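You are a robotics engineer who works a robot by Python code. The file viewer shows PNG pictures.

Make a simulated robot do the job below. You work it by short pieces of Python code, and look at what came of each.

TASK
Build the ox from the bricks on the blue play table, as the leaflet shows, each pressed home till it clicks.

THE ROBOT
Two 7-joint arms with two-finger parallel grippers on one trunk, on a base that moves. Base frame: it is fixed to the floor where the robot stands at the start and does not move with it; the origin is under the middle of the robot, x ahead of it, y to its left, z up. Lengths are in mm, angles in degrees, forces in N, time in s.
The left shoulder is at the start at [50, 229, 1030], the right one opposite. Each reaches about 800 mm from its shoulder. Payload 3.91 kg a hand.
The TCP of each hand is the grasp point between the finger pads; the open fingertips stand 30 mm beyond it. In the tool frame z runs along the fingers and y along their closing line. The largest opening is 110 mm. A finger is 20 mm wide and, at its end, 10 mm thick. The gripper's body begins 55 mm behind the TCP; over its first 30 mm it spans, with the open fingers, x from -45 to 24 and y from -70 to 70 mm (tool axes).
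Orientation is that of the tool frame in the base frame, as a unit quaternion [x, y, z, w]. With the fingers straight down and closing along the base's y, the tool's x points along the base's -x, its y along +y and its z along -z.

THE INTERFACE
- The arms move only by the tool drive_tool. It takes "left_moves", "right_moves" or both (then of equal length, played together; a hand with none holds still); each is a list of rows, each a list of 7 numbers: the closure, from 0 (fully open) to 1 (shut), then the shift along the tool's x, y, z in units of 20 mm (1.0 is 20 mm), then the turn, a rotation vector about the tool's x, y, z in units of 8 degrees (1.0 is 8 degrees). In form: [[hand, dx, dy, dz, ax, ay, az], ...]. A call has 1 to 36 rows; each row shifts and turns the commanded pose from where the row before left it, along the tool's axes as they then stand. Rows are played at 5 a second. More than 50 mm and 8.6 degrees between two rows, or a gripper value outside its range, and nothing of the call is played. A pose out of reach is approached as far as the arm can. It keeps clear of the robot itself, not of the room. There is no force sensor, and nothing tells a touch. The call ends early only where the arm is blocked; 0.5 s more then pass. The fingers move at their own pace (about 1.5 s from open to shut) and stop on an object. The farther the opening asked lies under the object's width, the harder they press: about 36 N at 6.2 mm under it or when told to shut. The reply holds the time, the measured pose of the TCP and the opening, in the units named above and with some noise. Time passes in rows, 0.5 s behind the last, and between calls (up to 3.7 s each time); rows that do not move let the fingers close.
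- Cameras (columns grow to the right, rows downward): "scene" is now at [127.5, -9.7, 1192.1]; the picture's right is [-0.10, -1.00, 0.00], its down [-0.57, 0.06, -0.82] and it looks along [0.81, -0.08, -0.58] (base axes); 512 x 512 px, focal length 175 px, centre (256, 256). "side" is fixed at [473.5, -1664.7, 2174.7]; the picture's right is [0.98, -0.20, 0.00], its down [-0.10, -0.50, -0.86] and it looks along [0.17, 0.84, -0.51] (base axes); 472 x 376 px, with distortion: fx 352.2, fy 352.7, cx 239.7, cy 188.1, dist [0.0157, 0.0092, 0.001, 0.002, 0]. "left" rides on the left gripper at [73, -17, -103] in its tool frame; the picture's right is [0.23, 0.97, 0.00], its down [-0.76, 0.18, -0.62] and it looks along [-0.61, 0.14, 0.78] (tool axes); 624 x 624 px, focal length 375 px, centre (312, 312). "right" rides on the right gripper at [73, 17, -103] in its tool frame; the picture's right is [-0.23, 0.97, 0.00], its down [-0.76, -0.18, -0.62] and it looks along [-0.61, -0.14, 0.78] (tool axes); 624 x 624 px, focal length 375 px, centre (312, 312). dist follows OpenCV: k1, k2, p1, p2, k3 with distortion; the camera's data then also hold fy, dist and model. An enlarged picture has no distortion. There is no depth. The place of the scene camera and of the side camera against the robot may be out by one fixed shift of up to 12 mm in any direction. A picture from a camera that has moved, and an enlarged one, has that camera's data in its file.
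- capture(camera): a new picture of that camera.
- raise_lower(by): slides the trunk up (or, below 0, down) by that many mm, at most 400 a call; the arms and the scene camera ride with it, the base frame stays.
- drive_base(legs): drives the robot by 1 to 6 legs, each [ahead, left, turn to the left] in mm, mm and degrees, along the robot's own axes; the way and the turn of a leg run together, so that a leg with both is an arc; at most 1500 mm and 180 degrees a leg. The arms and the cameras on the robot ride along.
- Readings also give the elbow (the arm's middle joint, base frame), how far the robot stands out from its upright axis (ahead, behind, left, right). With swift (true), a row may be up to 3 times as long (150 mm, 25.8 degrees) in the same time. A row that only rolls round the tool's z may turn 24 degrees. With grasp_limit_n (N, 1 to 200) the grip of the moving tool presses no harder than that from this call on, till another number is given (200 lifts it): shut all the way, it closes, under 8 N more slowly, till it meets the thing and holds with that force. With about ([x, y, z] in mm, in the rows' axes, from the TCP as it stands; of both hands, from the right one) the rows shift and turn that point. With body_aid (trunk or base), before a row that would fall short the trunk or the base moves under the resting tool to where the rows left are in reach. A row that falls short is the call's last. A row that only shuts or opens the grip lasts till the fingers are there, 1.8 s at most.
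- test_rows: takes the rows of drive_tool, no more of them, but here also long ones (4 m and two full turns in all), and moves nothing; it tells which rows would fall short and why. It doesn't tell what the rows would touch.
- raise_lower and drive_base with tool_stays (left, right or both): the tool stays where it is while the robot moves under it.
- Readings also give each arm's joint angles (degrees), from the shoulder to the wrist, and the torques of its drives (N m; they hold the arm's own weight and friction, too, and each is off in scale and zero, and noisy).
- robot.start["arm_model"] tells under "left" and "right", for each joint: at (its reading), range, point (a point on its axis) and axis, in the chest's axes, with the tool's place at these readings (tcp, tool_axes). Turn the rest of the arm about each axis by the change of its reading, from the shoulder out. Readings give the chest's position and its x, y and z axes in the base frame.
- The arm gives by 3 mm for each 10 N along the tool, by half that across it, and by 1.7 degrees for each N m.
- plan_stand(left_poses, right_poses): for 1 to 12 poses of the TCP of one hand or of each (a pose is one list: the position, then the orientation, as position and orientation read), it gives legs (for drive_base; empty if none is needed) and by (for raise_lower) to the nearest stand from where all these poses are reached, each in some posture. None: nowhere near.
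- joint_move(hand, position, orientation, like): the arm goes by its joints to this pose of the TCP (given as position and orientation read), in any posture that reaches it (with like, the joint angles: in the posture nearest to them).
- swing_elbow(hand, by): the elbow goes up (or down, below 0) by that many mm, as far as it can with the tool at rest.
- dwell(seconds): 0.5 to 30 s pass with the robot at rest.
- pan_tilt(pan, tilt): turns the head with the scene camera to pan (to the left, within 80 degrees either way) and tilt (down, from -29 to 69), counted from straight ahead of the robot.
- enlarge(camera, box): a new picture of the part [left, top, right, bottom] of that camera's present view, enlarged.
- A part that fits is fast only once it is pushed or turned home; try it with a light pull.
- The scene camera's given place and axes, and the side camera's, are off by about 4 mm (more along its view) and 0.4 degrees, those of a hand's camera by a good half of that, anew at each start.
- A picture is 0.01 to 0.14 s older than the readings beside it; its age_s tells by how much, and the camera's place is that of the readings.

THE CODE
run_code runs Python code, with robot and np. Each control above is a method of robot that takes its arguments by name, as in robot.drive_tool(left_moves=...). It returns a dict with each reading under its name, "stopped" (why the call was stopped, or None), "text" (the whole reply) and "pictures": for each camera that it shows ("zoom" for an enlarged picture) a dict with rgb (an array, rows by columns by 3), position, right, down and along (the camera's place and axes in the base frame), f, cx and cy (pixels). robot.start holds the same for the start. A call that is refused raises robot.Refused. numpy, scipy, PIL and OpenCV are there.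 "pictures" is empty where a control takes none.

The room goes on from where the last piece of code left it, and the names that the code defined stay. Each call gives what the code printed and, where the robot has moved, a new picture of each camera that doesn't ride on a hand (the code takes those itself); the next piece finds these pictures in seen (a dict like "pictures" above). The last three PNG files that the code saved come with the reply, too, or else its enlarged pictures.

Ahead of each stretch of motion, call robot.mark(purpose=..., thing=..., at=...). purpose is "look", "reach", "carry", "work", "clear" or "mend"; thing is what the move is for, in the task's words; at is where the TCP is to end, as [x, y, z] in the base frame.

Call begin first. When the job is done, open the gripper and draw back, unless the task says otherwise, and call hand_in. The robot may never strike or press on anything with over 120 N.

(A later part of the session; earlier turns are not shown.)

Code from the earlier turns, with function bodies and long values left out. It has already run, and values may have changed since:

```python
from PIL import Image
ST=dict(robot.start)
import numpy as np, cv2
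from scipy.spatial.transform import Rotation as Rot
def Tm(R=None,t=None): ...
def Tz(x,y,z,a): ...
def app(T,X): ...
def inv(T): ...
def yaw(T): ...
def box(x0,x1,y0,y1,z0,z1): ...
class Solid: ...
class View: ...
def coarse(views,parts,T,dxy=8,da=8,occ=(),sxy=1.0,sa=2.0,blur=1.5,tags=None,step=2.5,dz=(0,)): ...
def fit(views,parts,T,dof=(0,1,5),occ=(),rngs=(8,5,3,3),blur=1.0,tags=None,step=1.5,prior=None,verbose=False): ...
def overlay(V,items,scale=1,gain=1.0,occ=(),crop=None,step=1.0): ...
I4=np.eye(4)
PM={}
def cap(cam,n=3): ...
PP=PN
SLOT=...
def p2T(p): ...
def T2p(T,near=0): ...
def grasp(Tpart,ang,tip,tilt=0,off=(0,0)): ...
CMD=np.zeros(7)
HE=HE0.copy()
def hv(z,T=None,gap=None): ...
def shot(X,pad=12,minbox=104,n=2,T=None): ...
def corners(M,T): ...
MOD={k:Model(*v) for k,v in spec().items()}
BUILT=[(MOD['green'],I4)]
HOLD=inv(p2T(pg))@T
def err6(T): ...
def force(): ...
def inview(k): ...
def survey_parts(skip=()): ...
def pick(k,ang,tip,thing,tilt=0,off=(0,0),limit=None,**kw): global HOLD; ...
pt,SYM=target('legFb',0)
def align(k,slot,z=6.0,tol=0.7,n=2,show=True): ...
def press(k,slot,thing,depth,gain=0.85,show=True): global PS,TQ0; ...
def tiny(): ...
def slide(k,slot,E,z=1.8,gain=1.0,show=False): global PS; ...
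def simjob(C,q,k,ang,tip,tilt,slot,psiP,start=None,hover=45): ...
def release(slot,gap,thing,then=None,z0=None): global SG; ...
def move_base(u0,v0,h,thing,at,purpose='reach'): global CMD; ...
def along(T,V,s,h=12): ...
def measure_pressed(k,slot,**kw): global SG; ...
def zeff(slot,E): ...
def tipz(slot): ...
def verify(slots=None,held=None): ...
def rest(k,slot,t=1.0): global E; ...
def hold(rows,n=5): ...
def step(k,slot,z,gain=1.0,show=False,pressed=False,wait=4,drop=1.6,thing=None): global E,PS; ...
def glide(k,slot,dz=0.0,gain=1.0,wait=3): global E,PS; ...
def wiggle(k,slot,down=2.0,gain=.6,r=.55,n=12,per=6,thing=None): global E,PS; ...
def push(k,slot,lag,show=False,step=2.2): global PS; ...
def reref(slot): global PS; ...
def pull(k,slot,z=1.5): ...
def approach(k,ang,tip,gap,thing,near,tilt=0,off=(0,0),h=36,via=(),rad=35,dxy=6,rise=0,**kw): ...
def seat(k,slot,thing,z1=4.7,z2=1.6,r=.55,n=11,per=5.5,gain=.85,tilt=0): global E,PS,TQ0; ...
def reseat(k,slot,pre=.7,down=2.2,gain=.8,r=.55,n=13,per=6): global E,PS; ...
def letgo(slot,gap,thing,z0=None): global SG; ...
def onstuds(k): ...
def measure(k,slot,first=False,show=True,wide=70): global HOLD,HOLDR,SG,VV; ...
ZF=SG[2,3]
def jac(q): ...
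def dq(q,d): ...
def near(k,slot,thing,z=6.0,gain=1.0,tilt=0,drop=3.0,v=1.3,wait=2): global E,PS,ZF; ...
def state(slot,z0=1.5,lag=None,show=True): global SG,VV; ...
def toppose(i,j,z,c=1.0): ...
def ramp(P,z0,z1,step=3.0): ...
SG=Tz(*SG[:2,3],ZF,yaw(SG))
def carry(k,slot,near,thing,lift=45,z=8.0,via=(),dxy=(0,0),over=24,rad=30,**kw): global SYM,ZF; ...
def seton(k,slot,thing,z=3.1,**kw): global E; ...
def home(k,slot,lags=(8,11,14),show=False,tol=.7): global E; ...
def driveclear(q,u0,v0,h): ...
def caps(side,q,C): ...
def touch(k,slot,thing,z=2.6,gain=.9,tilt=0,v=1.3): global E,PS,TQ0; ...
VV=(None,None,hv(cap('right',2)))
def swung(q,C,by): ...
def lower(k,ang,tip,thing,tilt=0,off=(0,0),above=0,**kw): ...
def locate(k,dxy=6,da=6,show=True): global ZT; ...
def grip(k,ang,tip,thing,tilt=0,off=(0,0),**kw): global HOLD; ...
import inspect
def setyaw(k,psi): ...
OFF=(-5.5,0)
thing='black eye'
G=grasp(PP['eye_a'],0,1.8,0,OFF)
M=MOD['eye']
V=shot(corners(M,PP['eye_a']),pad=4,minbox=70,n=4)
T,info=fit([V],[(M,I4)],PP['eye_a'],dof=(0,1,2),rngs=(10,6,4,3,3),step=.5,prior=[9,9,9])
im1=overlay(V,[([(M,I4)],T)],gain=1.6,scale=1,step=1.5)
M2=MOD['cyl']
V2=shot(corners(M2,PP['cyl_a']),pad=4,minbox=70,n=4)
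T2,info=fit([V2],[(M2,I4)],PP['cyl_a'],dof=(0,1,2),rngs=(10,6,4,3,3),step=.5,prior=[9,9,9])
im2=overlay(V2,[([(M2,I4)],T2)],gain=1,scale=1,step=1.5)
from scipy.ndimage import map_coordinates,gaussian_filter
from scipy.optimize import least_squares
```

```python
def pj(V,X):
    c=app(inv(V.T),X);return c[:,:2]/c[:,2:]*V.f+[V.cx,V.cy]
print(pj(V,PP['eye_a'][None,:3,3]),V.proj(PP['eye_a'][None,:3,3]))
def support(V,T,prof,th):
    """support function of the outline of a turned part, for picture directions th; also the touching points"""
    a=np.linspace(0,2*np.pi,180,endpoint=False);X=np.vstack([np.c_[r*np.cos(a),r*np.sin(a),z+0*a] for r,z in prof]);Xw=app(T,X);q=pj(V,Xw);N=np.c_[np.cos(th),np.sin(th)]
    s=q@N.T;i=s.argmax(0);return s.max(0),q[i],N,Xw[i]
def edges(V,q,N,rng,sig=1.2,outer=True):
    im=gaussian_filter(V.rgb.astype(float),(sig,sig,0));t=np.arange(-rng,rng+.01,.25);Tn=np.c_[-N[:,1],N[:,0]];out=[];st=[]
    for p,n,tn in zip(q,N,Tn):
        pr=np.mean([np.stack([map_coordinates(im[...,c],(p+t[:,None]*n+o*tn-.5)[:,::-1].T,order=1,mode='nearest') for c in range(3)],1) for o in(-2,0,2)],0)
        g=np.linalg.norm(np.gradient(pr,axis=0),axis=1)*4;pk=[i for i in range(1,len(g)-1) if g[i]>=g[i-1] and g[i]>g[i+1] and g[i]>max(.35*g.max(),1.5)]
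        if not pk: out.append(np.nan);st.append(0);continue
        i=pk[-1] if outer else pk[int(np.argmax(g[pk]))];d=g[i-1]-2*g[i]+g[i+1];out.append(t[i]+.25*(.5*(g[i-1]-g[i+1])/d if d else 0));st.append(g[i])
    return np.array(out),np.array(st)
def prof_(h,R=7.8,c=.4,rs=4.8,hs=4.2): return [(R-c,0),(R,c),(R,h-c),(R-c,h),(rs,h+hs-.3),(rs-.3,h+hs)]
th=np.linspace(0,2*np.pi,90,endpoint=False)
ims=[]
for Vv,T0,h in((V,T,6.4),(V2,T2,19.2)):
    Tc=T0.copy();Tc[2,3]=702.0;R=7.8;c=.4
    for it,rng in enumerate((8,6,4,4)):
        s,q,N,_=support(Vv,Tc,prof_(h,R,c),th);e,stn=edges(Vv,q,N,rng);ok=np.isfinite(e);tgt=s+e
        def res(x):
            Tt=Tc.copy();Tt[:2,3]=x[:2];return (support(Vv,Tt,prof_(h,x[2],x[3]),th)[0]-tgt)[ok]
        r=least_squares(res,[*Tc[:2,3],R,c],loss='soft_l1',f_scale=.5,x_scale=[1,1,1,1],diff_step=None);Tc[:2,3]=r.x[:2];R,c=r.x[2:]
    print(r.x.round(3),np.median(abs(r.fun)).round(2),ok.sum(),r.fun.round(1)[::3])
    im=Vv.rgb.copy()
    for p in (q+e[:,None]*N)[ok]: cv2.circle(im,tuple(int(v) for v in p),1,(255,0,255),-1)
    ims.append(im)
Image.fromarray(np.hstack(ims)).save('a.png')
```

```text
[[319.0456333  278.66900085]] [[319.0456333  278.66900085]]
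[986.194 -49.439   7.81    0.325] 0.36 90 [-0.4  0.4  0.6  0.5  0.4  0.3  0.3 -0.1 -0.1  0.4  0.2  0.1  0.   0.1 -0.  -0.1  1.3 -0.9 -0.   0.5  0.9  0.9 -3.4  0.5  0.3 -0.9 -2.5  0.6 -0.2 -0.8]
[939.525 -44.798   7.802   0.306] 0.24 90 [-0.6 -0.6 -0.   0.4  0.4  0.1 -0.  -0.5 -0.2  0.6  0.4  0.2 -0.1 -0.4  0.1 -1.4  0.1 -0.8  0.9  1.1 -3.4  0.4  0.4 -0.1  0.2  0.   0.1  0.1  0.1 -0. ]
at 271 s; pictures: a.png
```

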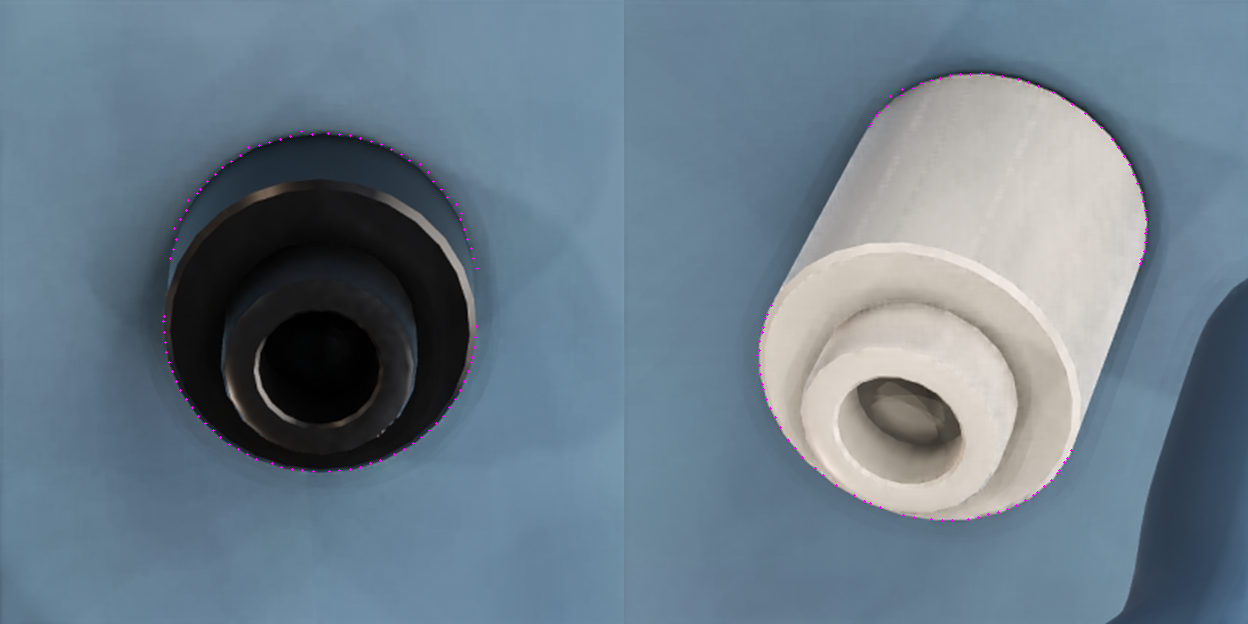

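```python
def unhid(V,Xw,gap=None,m=.25):
    """which world points are seen, with room, past the fingers"""
    gap=ST['right_finger_gap'] if gap is None else gap;Ti=inv(V.tool);c=app(Ti,V.T[None,:3,3])[0];X=app(Ti,Xw);ok=np.ones(len(X),bool)
    for t in np.linspace(0,.45,120):
        P=X+(c-X)*t;ok&=~((abs(P[:,0])<10+m)&(abs(P[:,1])>gap/2-m)&(abs(P[:,1])<gap/2+14)&(P[:,2]<30+m))
    return ok
def rfit(V,T0,h,rngs=(10,6,4,3),pz=3,tilt=0,gap=None,show=False):
    th=np.linspace(0,2*np.pi,120,endpoint=False);pr=prof_(h,7.8,.31);x=np.zeros(5);mk=lambda x:Tm(Rot.from_rotvec(np.radians([x[3],x[4],0])).as_matrix()@T0[:3,:3],T0[:3,3]+x[:3])
    for rng in rngs:
        s,q,N,Xw=support(V,mk(x),pr,th);e,stn=edges(V,q,N,rng*V.f/3343+1);ok=np.isfinite(e)&unhid(V,Xw,gap);tgt=s+e
        f=lambda x:np.r_[(support(V,mk(x),pr,th)[0]-tgt)[ok]*3343/V.f,x[2]/pz,x[3:]/max(tilt,1e-3)]
        r=least_squares(f,x+1e-6,loss='cauchy',f_scale=.7,jac=lambda x:np.stack([(f(x+d)-f(x-d))/.04 for d in np.eye(5)*.02],1));x=r.x
    rs=r.fun[:ok.sum()];T=mk(x);info=dict(inl=round(float((abs(rs)<1.2).mean()),2),n=int(ok.sum()),tilt=x[3:].round(1))
    if show:
        im=np.clip(V.rgb*1.3,0,255).astype(np.uint8)
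        for p in support(V,T,pr,th)[1][ok]: cv2.circle(im,tuple(int(v) for v in p),1,(255,0,255),-1)
        info['im']=im
    return T,info
for Vv,T0,h in((V,T,6.4),(V2,T2,19.2)):
    for dz in(-1.5,0,1.5):
        Tq,info=rfit(Vv,along(T0,Vv,1-dz/180,3),h);print(Tq[:3,3].round(2),info)
    if h<7: PP['eye_a']=Tq
    else: PP['cyl_a']=Tq
locate0=locate
def locate(k,dxy=6,da=6,show=True):
    if PM[k] not in('cyl','eye'): return locate0(k,dxy,da,show)
    T0=PP[k].copy();M=MOD[PM[k]];T=locate0(k,dxy,da,False);V=shot(corners(M,T),pad=4,minbox=70,n=3);T,info=rfit(V,T,M.h,rngs=(12,8,5,4,3),show=True)
    if show: Image.fromarray(info['im']).resize((420,420)).save('a.png')
    print('  outline: shift',(T-T0)[:3,3].round(2),'z',T[2,3].round(2),info['inl'],info['n'],'arm z off',round(ST['right_position'][2]-CMD[2],1));PP[k]=T;return T
lower('eye_a',0,2.0,thing,off=OFF)
```

```text
[986.19 -49.43 702.01] {'inl': 0.85, 'n': 120, 'tilt': array([-0., -0.])}
[986.19 -49.44 701.99] {'inl': 0.85, 'n': 120, 'tilt': array([-0., -0.])}
[986.19 -49.45 701.99] {'inl': 0.85, 'n': 120, 'tilt': array([-0., -0.])}
[939.53 -44.8  702.  ] {'inl': 0.99, 'n': 120, 'tilt': array([-0., -0.])}
[939.53 -44.8  702.  ] {'inl': 0.98, 'n': 120, 'tilt': array([-0., -0.])}
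[939.53 -44.8  702.01] {'inl': 0.98, 'n': 120, 'tilt': array([-0., -0.])}
t 272.8 stop None meas-cmd [-0.82 -0.7   0.21  0.11 -0.01  0.16] gap 34.3 q [36, 81, -71, 60, -78, 56, -38] clear 161
eye_a shift [1.2 1. ] 0.0 z 699.98 inl 0.59
  outline: shift [ 1.33  1.21 -1.54] z 700.46 0.63 120 arm z off 0.2
tips in the part frame [[-16.86, 1.17, 3.54], [3.14, 1.17, 3.54]]
at 273 s; pictures: scene, side, a.png
```

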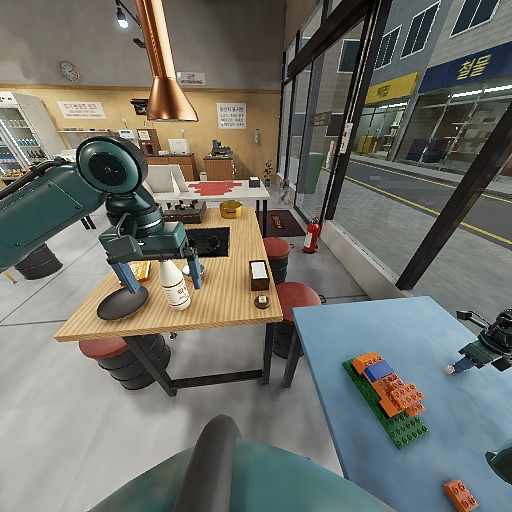

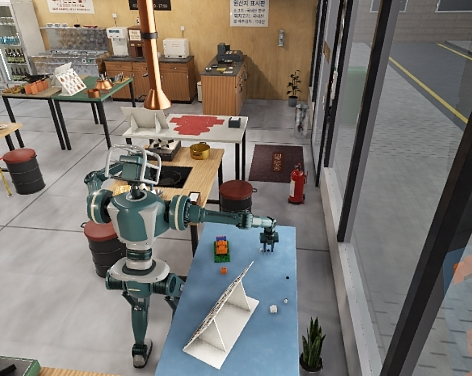

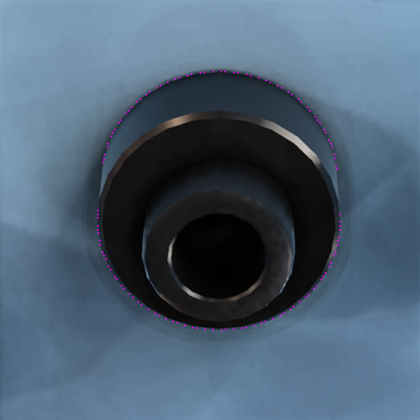

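```python
M=MOD['eye'];V=shot(corners(M,PP['eye_a']),pad=4,minbox=70,n=4);th=np.linspace(0,2*np.pi,40,endpoint=False)
s,q,N,Xw=support(V,PP['eye_a'],prof_(6.4,7.8,.31),th)
for o in(True,False): print(edges(V,q,N,5,outer=o)[0].round(1))
print(edges(V,q,N,5,outer=False)[1].round(1))
Image.fromarray(np.clip(V.rgb*1.5,0,255).astype(np.uint8)).save('a.png')
```

```text
[ 1.4 -0.5  nan -0.1 -0.   0.4  0.9 -0.1 -2.3 -1.8  0.9 -2.1 -2.5  0.   1.2  0.6  0.2  0.6  0.3 -0.2  1.1  0.  -1.9  4.5  0.  -0.4  3.4 -0.7  2.3  1.5  4.1  1.2  1.2
 -0.3  3.1  3.1  4.2 -0.1 -0.1 -0.8]
[-0.6 -0.5  nan -0.1 -0.  -3.7 -3.3 -0.1 -2.3 -1.8 -2.1 -2.1 -2.5 -2.9 -3.3 -3.5 -4.9  0.6  0.3 -0.2  0.1  0.  -1.9 -3.4  0.  -0.4 -0.4 -0.7 -1.1  1.5  2.1  1.2  1.2
 -0.3  3.1 -0.7 -0.3 -0.1 -3.4 -0.8]
[14.2  9.8  0.  15.  16.6 16.1 16.7 20.6 20.6 21.3 21.9 21.9 21.9 18.8 15.2 13.5 10.5  8.  14.2 12.5 10.2 16.3  9.9  5.5  9.8 14.3 20.  18.5 18.  19.9 26.6 19.7 17.2
 14.6 10.2 10.6  9.1  6.9  5.6  8.3]
at 273 s; pictures: a.png
```

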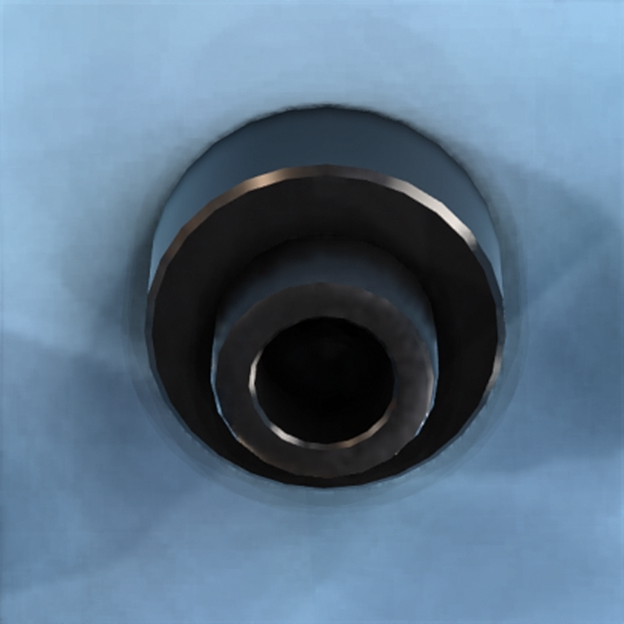

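```python
measure0=measure
def measure(k,slot,first=False,show=True,wide=70):
    global HOLD,HOLDR,SG,VV
    if PM[k] not in('cyl','eye'): return measure0(k,slot,first,show,wide)
    M=MOD[PM[k]];pa=[(M,I4)];TL_=p2T(CMD);Th=TL_@HOLD;Ts=SG@SLOT[slot][1];c=Ts[:3,3]
    Va=shot(corners(M,Th),pad=4,minbox=70,n=3);Vb=shot(np.array([c+[x*wide,y*wide,0] for x in(-.7,.7) for y in(-.7,.7)]),pad=5);Vc=hv(cap('right',2));VV=(Va,Vb,Vc)
    if first:
        Tq=coarse([Va],pa,Th,dxy=2.5,da=0,sxy=.25,blur=2,step=.7,dz=(0,));Th=Tq
    Th,ih=rfit(Va,Th,M.h,rngs=(10,7,5,4,3) if first else(7,5,4,3),pz=.5 if first else .25,show=True)
    big=Solid([box(-M.a-.5,M.a+.5,-M.b-.5,M.b+.5,-.5,M.h+4.5)]);oh=[(big,Th)];S=Tz(*SG[:3,3],yaw(SG))
    S=coarse([Vb,Vc],BUILT,S,dxy=6 if first else 2,da=1 if first else .5,sa=1 if first else .5,sxy=.75 if first else .5,occ=oh,blur=1.5,dz=(-2,0,2) if first else(-1.2,0,1.2))
    S,i2=fit([Vb,Vc],BUILT,S,dof=range(6),rngs=(7,5,3,2.5,2.5),occ=oh,step=1.8,prior=[3,3,3,.5,.5,1])
    H2=inv(TL_)@Th;txt=f"hold {H2[:3,3].round(2)} d {(H2-HOLD)[:3,3].round(2)} {ih['inl']} {ih['n']} | build z {S[2,3]:.1f} tilt {np.degrees(S[:2,2]).round(1)} {i2['inl']}"
    HOLD=H2;HOLDR=H2;SG=S;E=err6(inv(SG@SLOT[slot][1]@Tz(0,0,0,SYM))@Th);print('  REL',' '.join(f'{x:.2f}' for x in E),'|',txt)
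    if show or i2['inl']<.75: Image.fromarray(np.hstack([cv2.resize(ih['im'],(437,437),interpolation=cv2.INTER_AREA),overlay(Vb,[(pa,Th),(BUILT,SG)],gain=1.4,scale=.7,step=1.3)[:437,:437]]) if overlay(Vb,[],scale=.7).shape[0]==437 else ih['im']).save('a.png')
    assert i2['inl']>=.75,'poor fit of the build'
    return E
print(overlay(V,[],scale=.7).shape)
grip('eye_a',0,1.8,thing,off=OFF)
print(ST['right_finger_gap'],HOLD[:3,3])
Va=shot(corners(M,p2T(CMD)@HOLD),pad=8,minbox=70,n=3);Tq=coarse([Va],[(M,I4)],p2T(CMD)@HOLD,dxy=2.5,da=0,sxy=.25,blur=2,step=.7,dz=(0,));Tq,ih=rfit(Va,Tq,6.4,show=True);print((inv(p2T(CMD))@Tq)[:3,3].round(2),ih['inl'],ih['n'],'tips over table by reading',ST['right_position'][2]-30-699.7)
Image.fromarray(ih['im']).save('a.png')
```

```text
(437, 437, 3)
t 273.7 stop None meas-cmd [-0.34 -0.8  -1.36  0.11 -0.01  0.16] gap 14.8 q [36, 80, -71, 59, -78, 57, -38] clear 162
14.8 [ 5.5  0.  31.8]
[ 4.49 -0.02 31.69] 0.89 76 tips over table by reading 1.1999999999999318
at 274 s; pictures: scene, side, a.png
```

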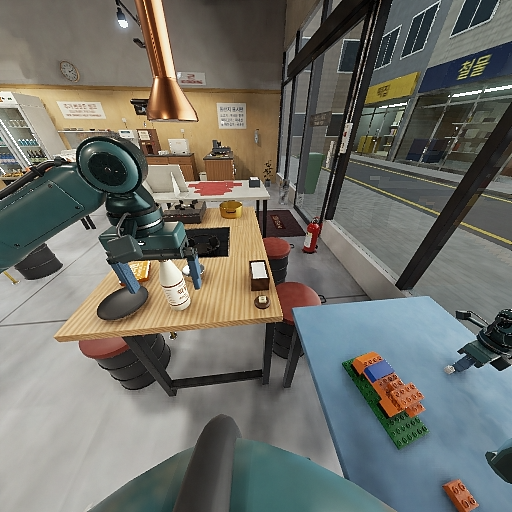

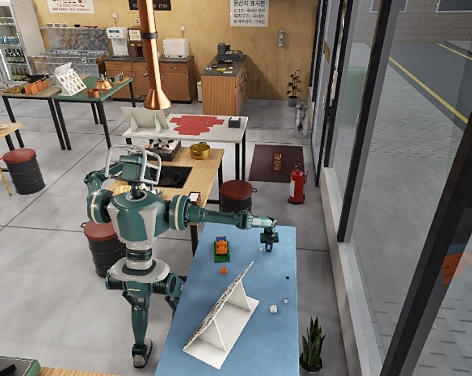

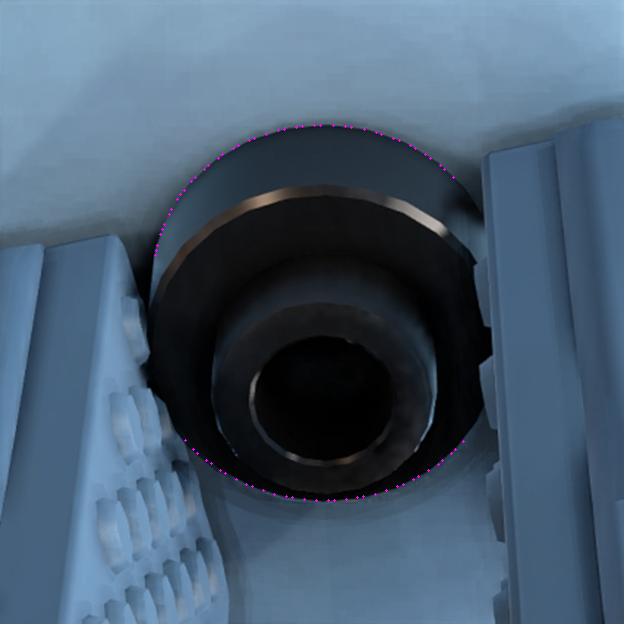

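```python
HOLD=inv(p2T(CMD))@Tq;HOLD=inv(p2T(CMD))@along(Tq,Va,1-.15/135,3);print(HOLD[:3,3])
E=carry('eye_a','eyeB',128.5,thing,lift=45,over=24,rad=[80,22])
print(ST['right_joint angles'],tipz('eyeB'),CMD.round(1))
```

```text
[ 4.565154   -0.00202886 31.54403807]
t 277.4 stop None meas-cmd [ 0.11 -0.29 -1.09 -0.09  0.26 -0.  ] gap 14.8 q [42, 104, -75, 132, -105, 59, -23] clear 193
  REL 1.14 0.33 9.10 -0.16 -0.47 -0.13 | hold [ 4.87  0.11 30.78] d [ 0.3   0.12 -0.76] 0.93 75 | build z 700.8 tilt [-0.2  0.5] 0.92
[41.7, 104.0, -75.4, 132.4, -105.1, 58.6, -23.3] [9.76 9.92] [722.1 -43.2 837.1 128.5  -0.   -0.    1. ]
at 277 s; pictures: scene, side, a.png
```

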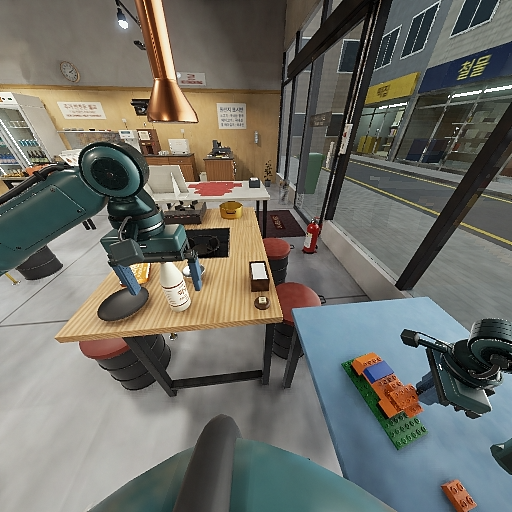

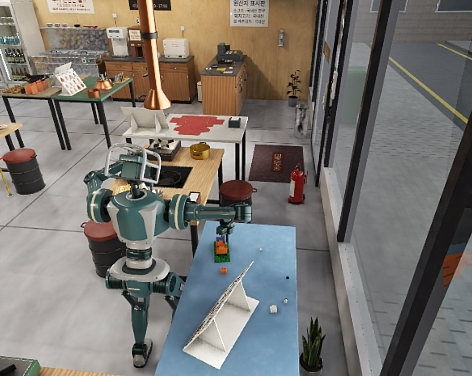

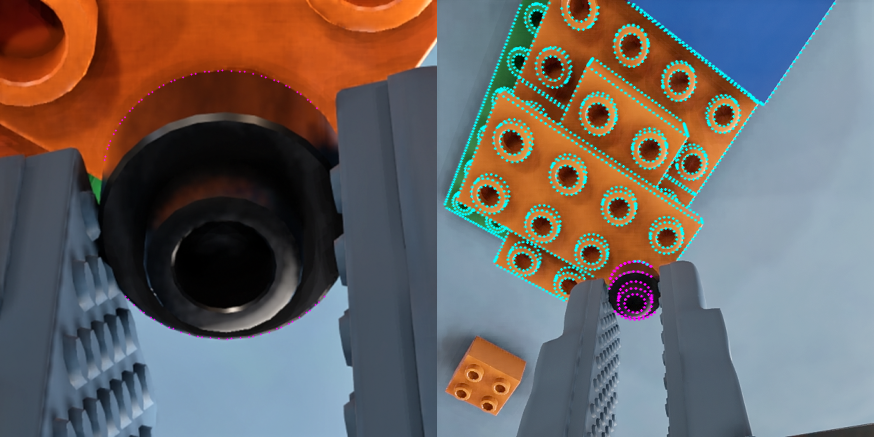

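```python
HOLD[:3,3]=[4.75,0.06,31.1];HOLDR=HOLD
E=touch('eye_a','eyeB',thing,z=3.1)
print(E.round(2),zeff('eyeB',E),tipz('eyeB'),ZF-SG[2,3])
Image.fromarray(np.hstack([overlay(VV[0],[],gain=1.4,scale=.7),overlay(VV[1],[([(M,I4)],p2T(CMD)@HOLD),(BUILT,SG)],gain=1.4,scale=.7,step=1.3)])).save('a.png')
```

```text
REL -1.27 -0.04 3.83 -0.16 -0.46 -0.09 | hold [ 4.87  0.1  30.79] d [ 0.12  0.04 -0.31] 0.99 75 | build z 700.4 tilt [-0.2  0.5] 0.93
  cmd [ 0.87 -0.56] arm error [ 0.95 -1.12  0.44] on studs False
[-1.27 -0.04  3.83 -0.16 -0.46 -0.09] 6.1 [4.51 4.67] 0.4285909952673137
at 279 s; pictures: scene, side, a.png
```

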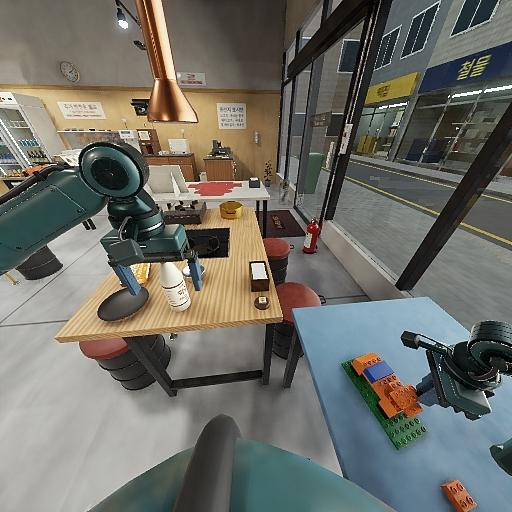

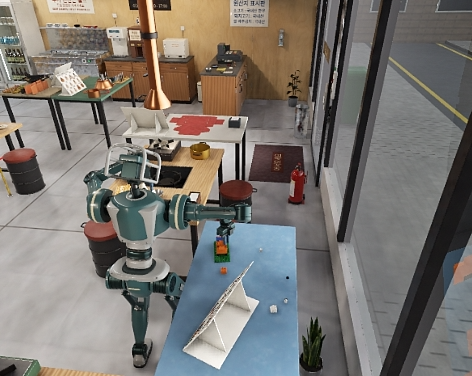

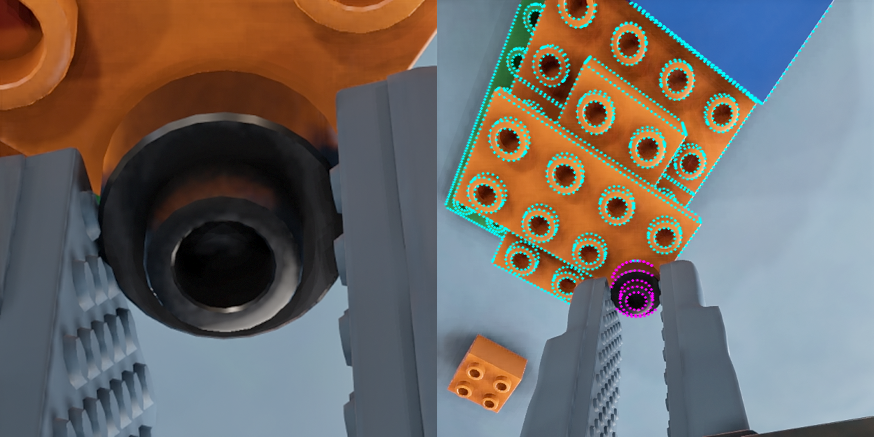

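```python
E=reseat('eye_a','eyeB',gain=.75,down=1.7)
print(E.round(2),onstuds('eye_a'),tipz('eyeB'),ZF-SG[2,3])
def both(k):
    M=MOD[PM[k]];Image.fromarray(np.hstack([overlay(VV[0],[],gain=1.4,scale=.7),overlay(VV[1],[([(M,I4)],p2T(CMD)@HOLD),(BUILT,SG)],gain=1.4,scale=.7,step=1.3)])).save('a.png')
both('eye_a')
```

```text
shift [-0.62  0.73  0.    0.07]
  REL 0.55 -0.59 3.48 -0.22 -0.44 -0.11 | hold [ 4.88  0.11 30.77] d [ 0.01  0.   -0.02] 0.97 76 | build z 699.1 tilt [-0.1  0.5] 0.92
  give 6 N zeff 2.25
[ 0.55 -0.59  3.48 -0.22 -0.44 -0.11] False [4.13 4.29] 1.7315347714690006
at 282 s; pictures: scene, side, a.png
```

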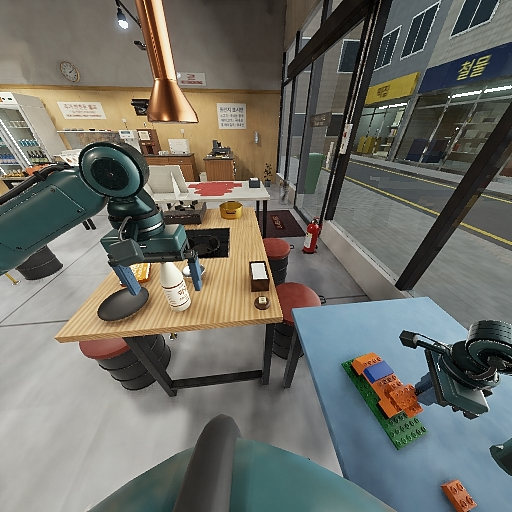

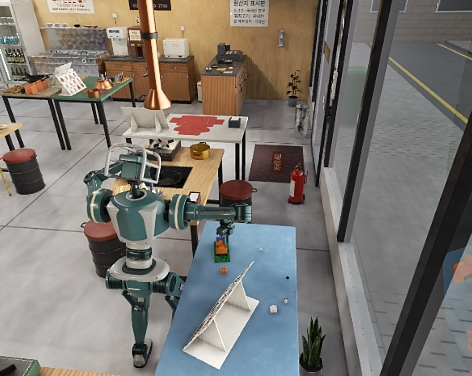

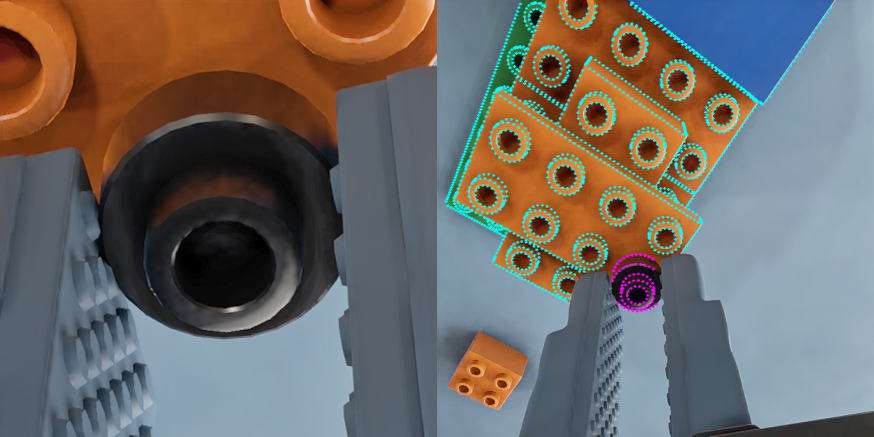

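```python
E=reseat('eye_a','eyeB',gain=.7,down=1.2,r=.6,pre=.6)
print(E.round(2),onstuds('eye_a'),tipz('eyeB'),ZF-SG[2,3]);both('eye_a')
```

```text
shift [-0.08 -0.55  1.13  0.08]
  REL -0.34 0.13 2.30 -0.19 -0.39 0.15 | hold [ 4.88  0.11 30.77] d [0. 0. 0.] 0.97 76 | build z 700.2 tilt [-0.1  0.4] 0.93
  give 2 N zeff 2.96
[-0.34  0.13  2.3  -0.19 -0.39  0.15] True [2.96 3.1 ] 0.5794481765583441
at 285 s; pictures: scene, side, a.png
```

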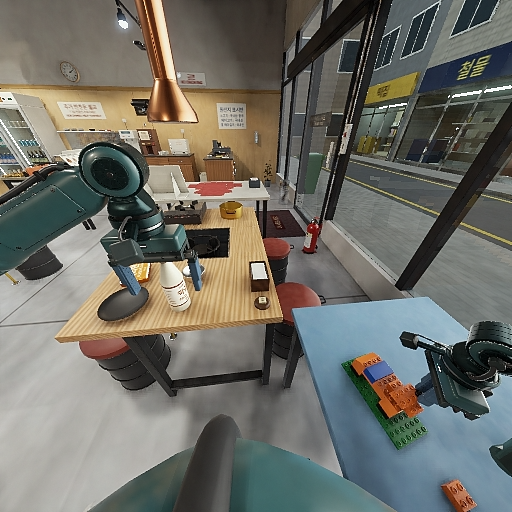

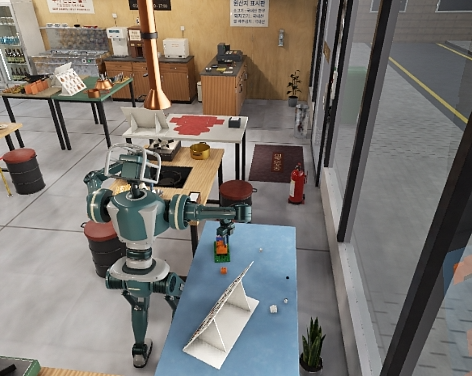

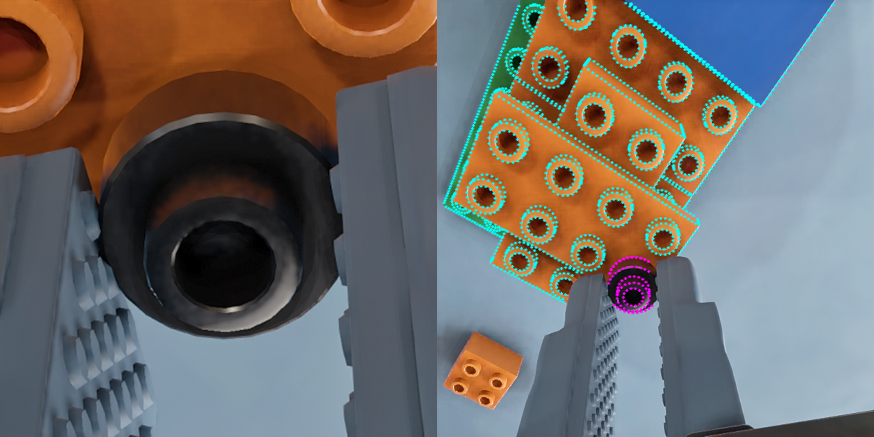

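```python
E=home('eye_a','eyeB',(4.5,),show=False)
print(E.round(2),zeff('eyeB',E));both('eye_a')
```

```text
REL -0.28 0.12 -0.58 -0.23 -0.38 0.10 | hold [ 4.91  0.12 30.7 ] d [ 0.03  0.01 -0.07] 0.93 76 | build z 697.0 tilt [-0.1  0.4] 0.92
  F [ 0.7 -2.6  9.8] by give 13 N  zeff -0.05 tips [0.02 0.15]
[-0.28  0.12 -0.58 -0.23 -0.38  0.1 ] -0.05
at 286 s; pictures: scene, side, a.png
```

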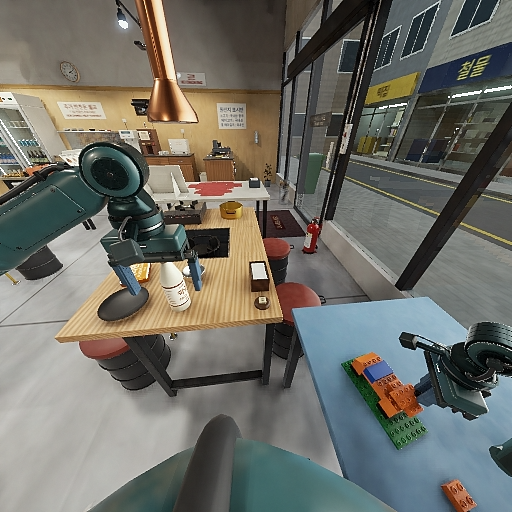

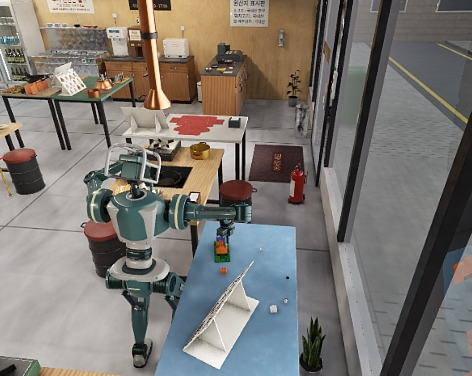

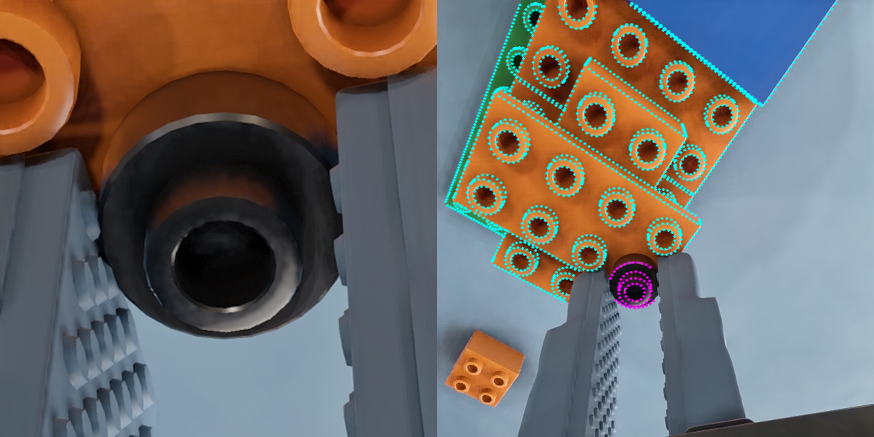

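```python
E2=pull('eye_a','eyeB',z=1.2);print(zeff('eyeB',E2),SG[2,3]-ZF,force());both('eye_a')
```

```text
REL -0.30 0.13 -0.50 -0.47 -0.67 0.01 | hold [ 4.91  0.12 30.71] d [-0.01 -0.    0.01] 0.92 76 | build z 701.7 tilt [-0.1  0.8] 0.93
  after pull, change [-0.02  0.01  0.08]
0.09 0.8951920881756905 [-0.3  0.5 -1.2]
at 287 s; pictures: scene, side, a.png
```

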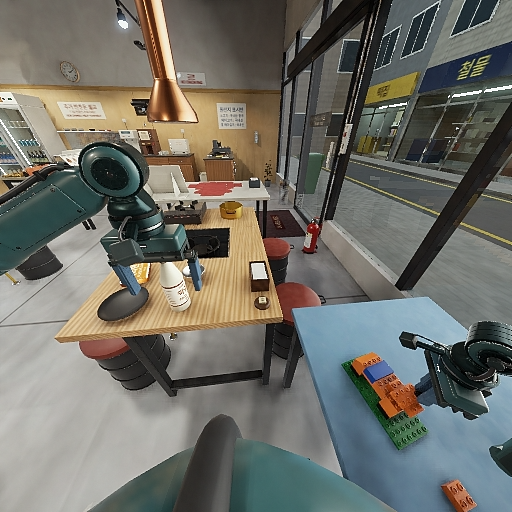

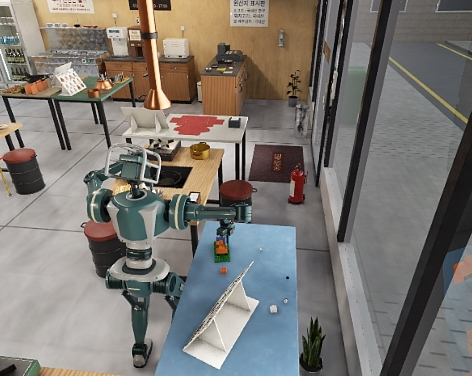

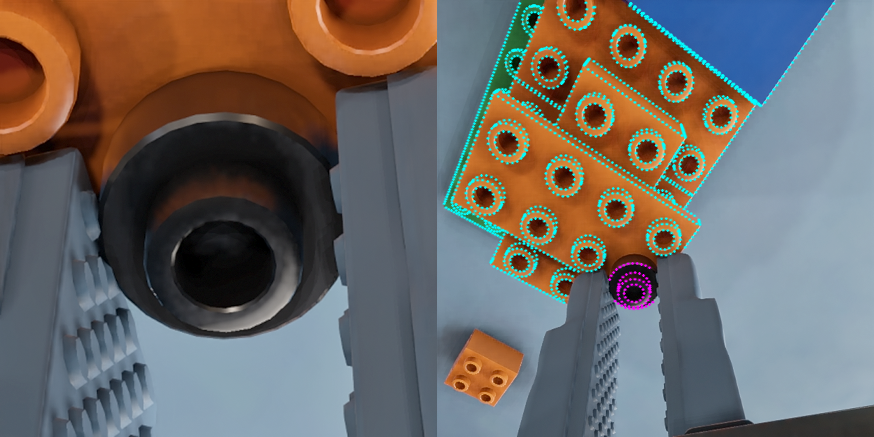

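```python
letgo('eyeB',32,thing)
RB={'eye':.996,'cyl':1.0}
def measure(k,slot,first=False,show=True,wide=70):
    global HOLD,HOLDR,SG,VV
    if PM[k] not in('cyl','eye'): return measure0(k,slot,first,show,wide)
    M=MOD[PM[k]];pa=[(M,I4)];TL_=p2T(CMD);Th=TL_@(HOLD if first else HOLDR);Ts=SG@SLOT[slot][1];c=Ts[:3,3]
    Va=shot(corners(M,Th),pad=4,minbox=70,n=3);Vb=shot(np.array([c+[x*wide,y*wide,0] for x in(-.7,.7) for y in(-.7,.7)]),pad=5);Vc=hv(cap('right',2));VV=(Va,Vb,Vc)
    if first: Th=coarse([Va],pa,Th,dxy=2.5,da=0,sxy=.25,blur=2,step=.7,dz=(0,))
    Tr,ih=rfit(Va,Th,M.h,rngs=(10,7,5,4,3) if first else(7,5,4,3),pz=1.5 if first else .25,show=True);Th=along(Tr,Va,RB[PM[k]],M.h*.5)
    big=Solid([box(-M.a-.5,M.a+.5,-M.b-.5,M.b+.5,-.5,M.h+4.5)]);oh=[(big,Th)];S=Tz(*SG[:3,3],yaw(SG))
    S=coarse([Vb,Vc],BUILT,S,dxy=6 if first else 2,da=1 if first else .5,sa=1 if first else .5,sxy=.75 if first else .5,occ=oh,blur=1.5,dz=(-2,0,2) if first else(-1.2,0,1.2))
    S,i2=fit([Vb,Vc],BUILT,S,dof=range(6),rngs=(7,5,3,2.5,2.5),occ=oh,step=1.8,prior=[3,3,3,.5,.5,1])
    H2=inv(TL_)@Th;txt=f"hold {H2[:3,3].round(2)} d {(H2-HOLD)[:3,3].round(2)} {ih['inl']} {ih['n']} | build z {S[2,3]:.1f} tilt {np.degrees(S[:2,2]).round(1)} {i2['inl']}"
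    HOLD=H2;HOLDR=inv(TL_)@Tr;SG=S;E=err6(inv(SG@SLOT[slot][1]@Tz(0,0,0,SYM))@Th);print('  REL',' '.join(f'{x:.2f}' for x in E),'|',txt)
    Image.fromarray(np.hstack([cv2.resize(ih['im'],(437,437),interpolation=cv2.INTER_AREA),overlay(Vb,[(pa,Tr),(BUILT,SG)],gain=1.4,scale=.7,step=1.3)])).save('a.png')
    assert i2['inl']>=.75,'poor fit of the build'
    return E
setyaw('eye_b',70)
approach('eye_b',0,2.4,34,thing,70,off=OFF,h=30,rise=24,rad=[14,35])
```

```text
t 290.9 stop None meas-cmd [ 0.06  1.88  1.4  -0.05  0.42  0.4 ] gap 33.6 q [52, 92, -124, 41, -23, 53, -76] clear 127
eye_b shift [-0.5 -1.1] 0.0 z 700.1 inl 0.73
  outline: shift [-1.01 -1.8  -3.86] z 698.34 0.8 120 arm z off 1.4
at 291 s; pictures: scene, side, a.png
```

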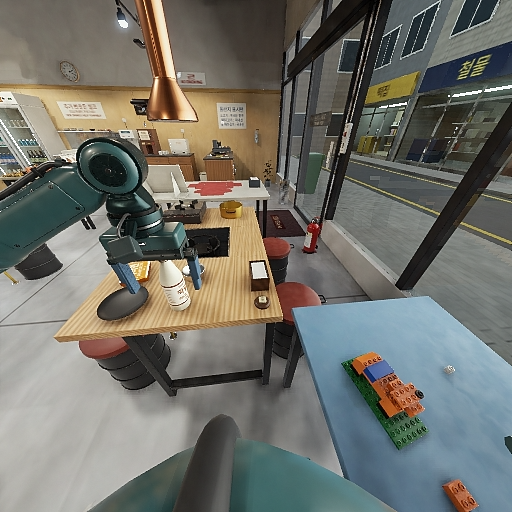

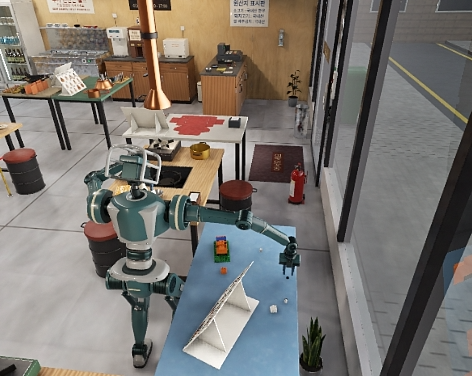

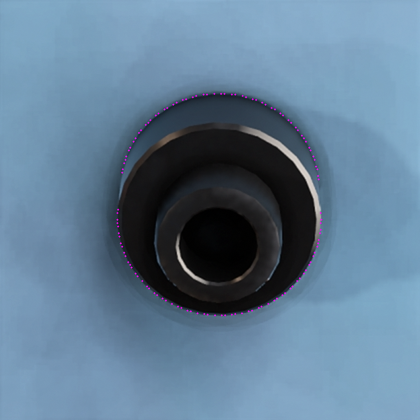

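```python
def truepos(k,s=1.0): PP[k][:3,3]+=s*(np.array(ST['right_position'])-CMD[:3])
truepos('eye_b',.8);print(PP['eye_b'][:3,3])
lower('eye_b',0,2.8,thing,off=OFF)
```

```text
[1032.35628596 -291.9077419   699.46422917]
t 292.6 stop None meas-cmd [-0.38 -0.72 -0.76 -0.05  0.42  0.4 ] gap 33.6 q [41, 84, -129, 33, -2, 52, -84] clear 123
eye_b shift [ 0.  -0.3] 0.0 z 699.81 inl 0.63
  outline: shift [0.5  0.38 1.76] z 701.22 0.5 119 arm z off -0.8
tips in the part frame [[-16.03, 0.34, 1.04], [3.97, 0.34, 1.04]]
at 293 s; pictures: scene, side, a.png
```

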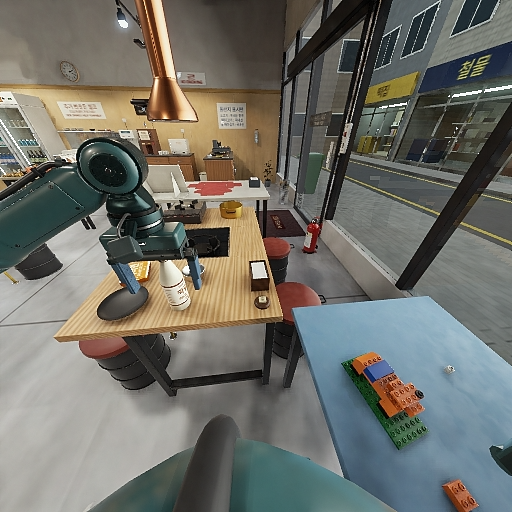

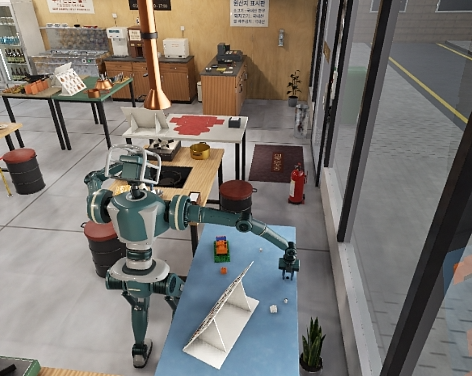

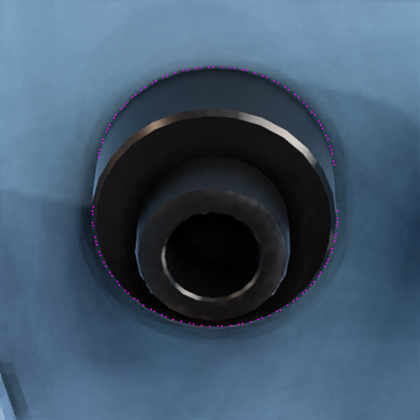

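```python
grip('eye_b',0,1.9,thing,off=(-5.7,0))
print(ST['right_finger_gap'],HOLD[:3,3],'tips by reading',ST['right_position'][2]-30-699.7)
E=carry('eye_b','eyeA',38.5,thing,lift=45,over=26,rad=[80,22])
print(ST['right_joint angles'],tipz('eyeA'),CMD.round(1))
```

```text
t 293.5 stop None meas-cmd [-1.51 -0.92 -1.22 -0.05  0.42  0.4 ] gap 14.7 q [42, 84, -129, 34, -3, 52, -83] clear 123
14.7 [ 5.7  0.  31.9] tips by reading 2.199999999999932
t 298.2 stop None meas-cmd [-0.52 -2.78  2.18 -0.07 -0.03  0.25] gap 14.7 q [10, 104, -48, 141, -112, 56, 83] clear 220
  REL -2.37 -2.16 8.91 0.12 0.05 -0.01 | hold [ 6.22  0.18 31.92] d [0.52 0.18 0.02] 0.87 78 | build z 699.9 tilt [-0.1  0.1] 0.84
[10.4, 104.2, -48.0, 141.3, -111.6, 56.1, 83.1] [10.85 10.83] [667.1 -38.9 836.7  38.5  -0.    0.    1. ]
at 298 s; pictures: scene, side, a.png
```

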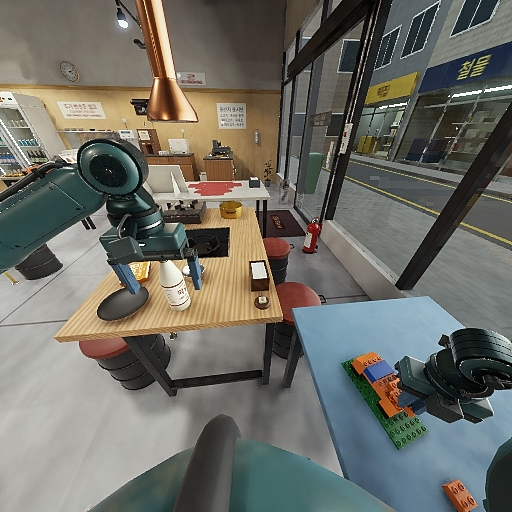

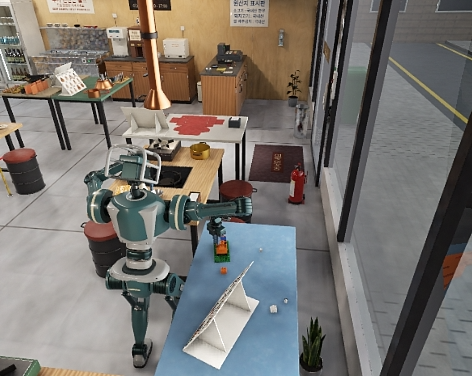

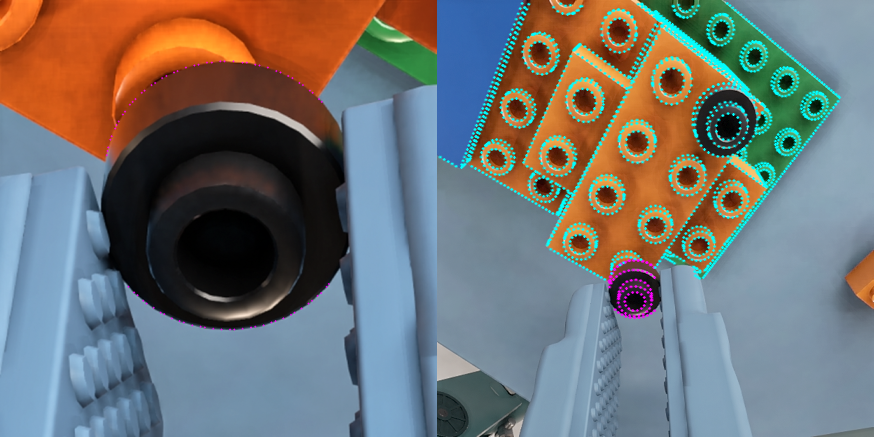

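```python
E=near('eye_b','eyeA',thing,z=7.0,gain=.7,drop=2.0)
print(np.array(ST['right_position'])-CMD[:3])
```

```text
REL -0.28 -0.34 6.78 0.14 0.07 -0.00 | hold [ 6.21  0.19 31.95] d [-0.02  0.    0.02] 0.91 78 | build z 700.1 tilt [-0.1  0.1] 0.85
  cmd [ 0.36  2.22 -1.92  0.01] arm error [ 0.15  0.52 -0.2 ] -0.0 [10.3, 103.2, -47.6, 140.7, -111.7, 56.8, 82.9]
[-0.88169096 -2.2973978   1.09613921]
at 299 s; pictures: scene, side, a.png
```

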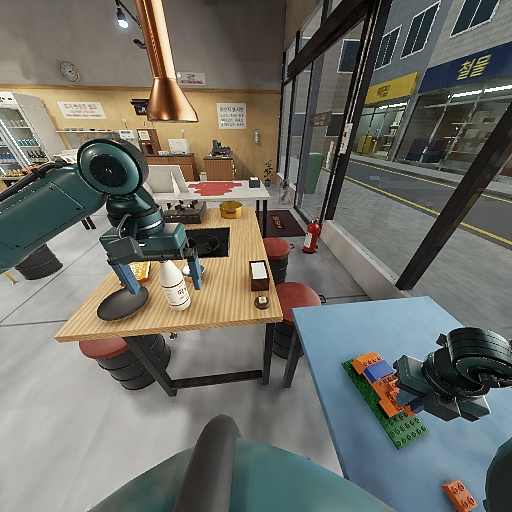

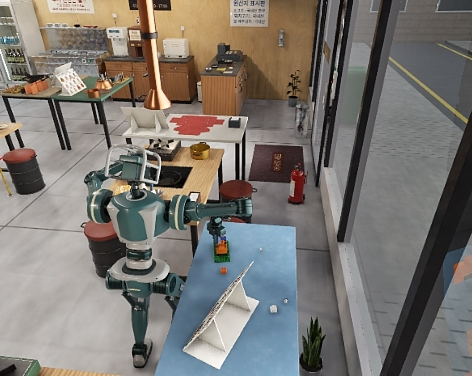

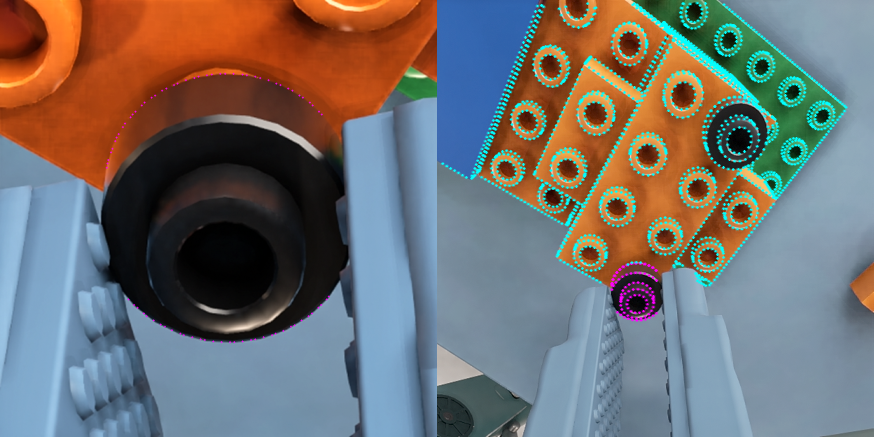

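```python
E=touch('eye_b','eyeA',thing,z=2.9,gain=.6)
print(E.round(2),zeff('eyeA',E),tipz('eyeA'),ZF-SG[2,3])
```

```text
REL 0.44 0.10 3.86 0.15 0.11 -0.01 | hold [ 6.2   0.19 31.95] d [-0.    0.    0.01] 0.99 78 | build z 699.2 tilt [-0.2  0. ] 0.84
  cmd [0.02 0.26] arm error [0.28 0.53 0.96] on studs False
[ 0.44  0.1   3.86  0.15  0.11 -0.01] 3.13 [5.84 5.8 ] 0.9364678627509875
at 300 s; pictures: scene, side, a.png
```

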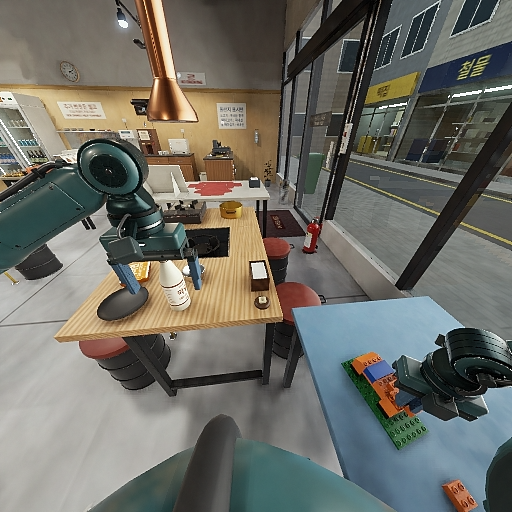

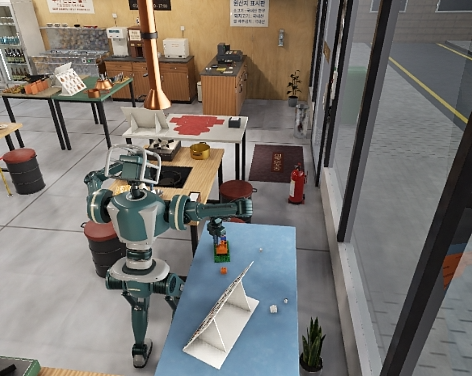

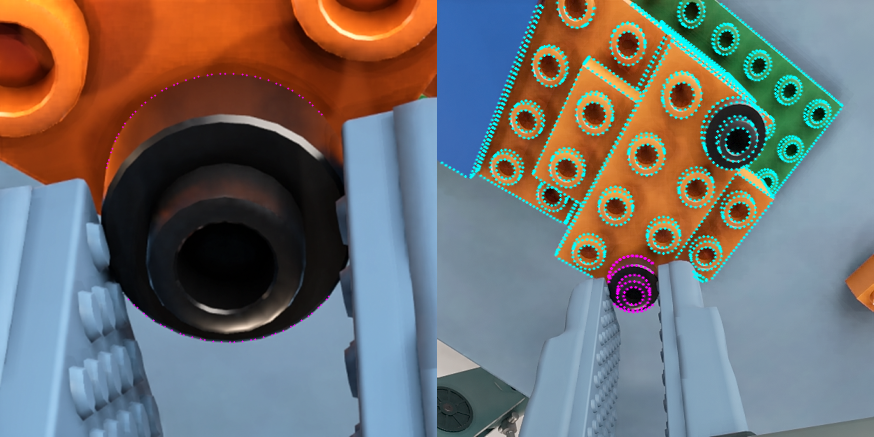

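```python
E=reseat('eye_b','eyeA',gain=.6,down=1.3,r=.5,pre=.7,n=9,per=6)
print(E.round(2),onstuds('eye_b'),tipz('eyeA'),ZF-SG[2,3])
```

```text
shift [-0.17 -0.21  0.24  0.01]
  REL -0.08 0.15 3.03 0.13 0.03 0.07 | hold [ 6.2   0.19 31.95] d [-0. -0.  0.] 0.97 78 | build z 698.9 tilt [-0.1  0.1] 0.84
  give 4 N zeff 3.25
[-0.08  0.15  3.03  0.13  0.03  0.07] True [4.99 4.98] 1.2346810528590595
at 303 s; pictures: scene, side, a.png
```

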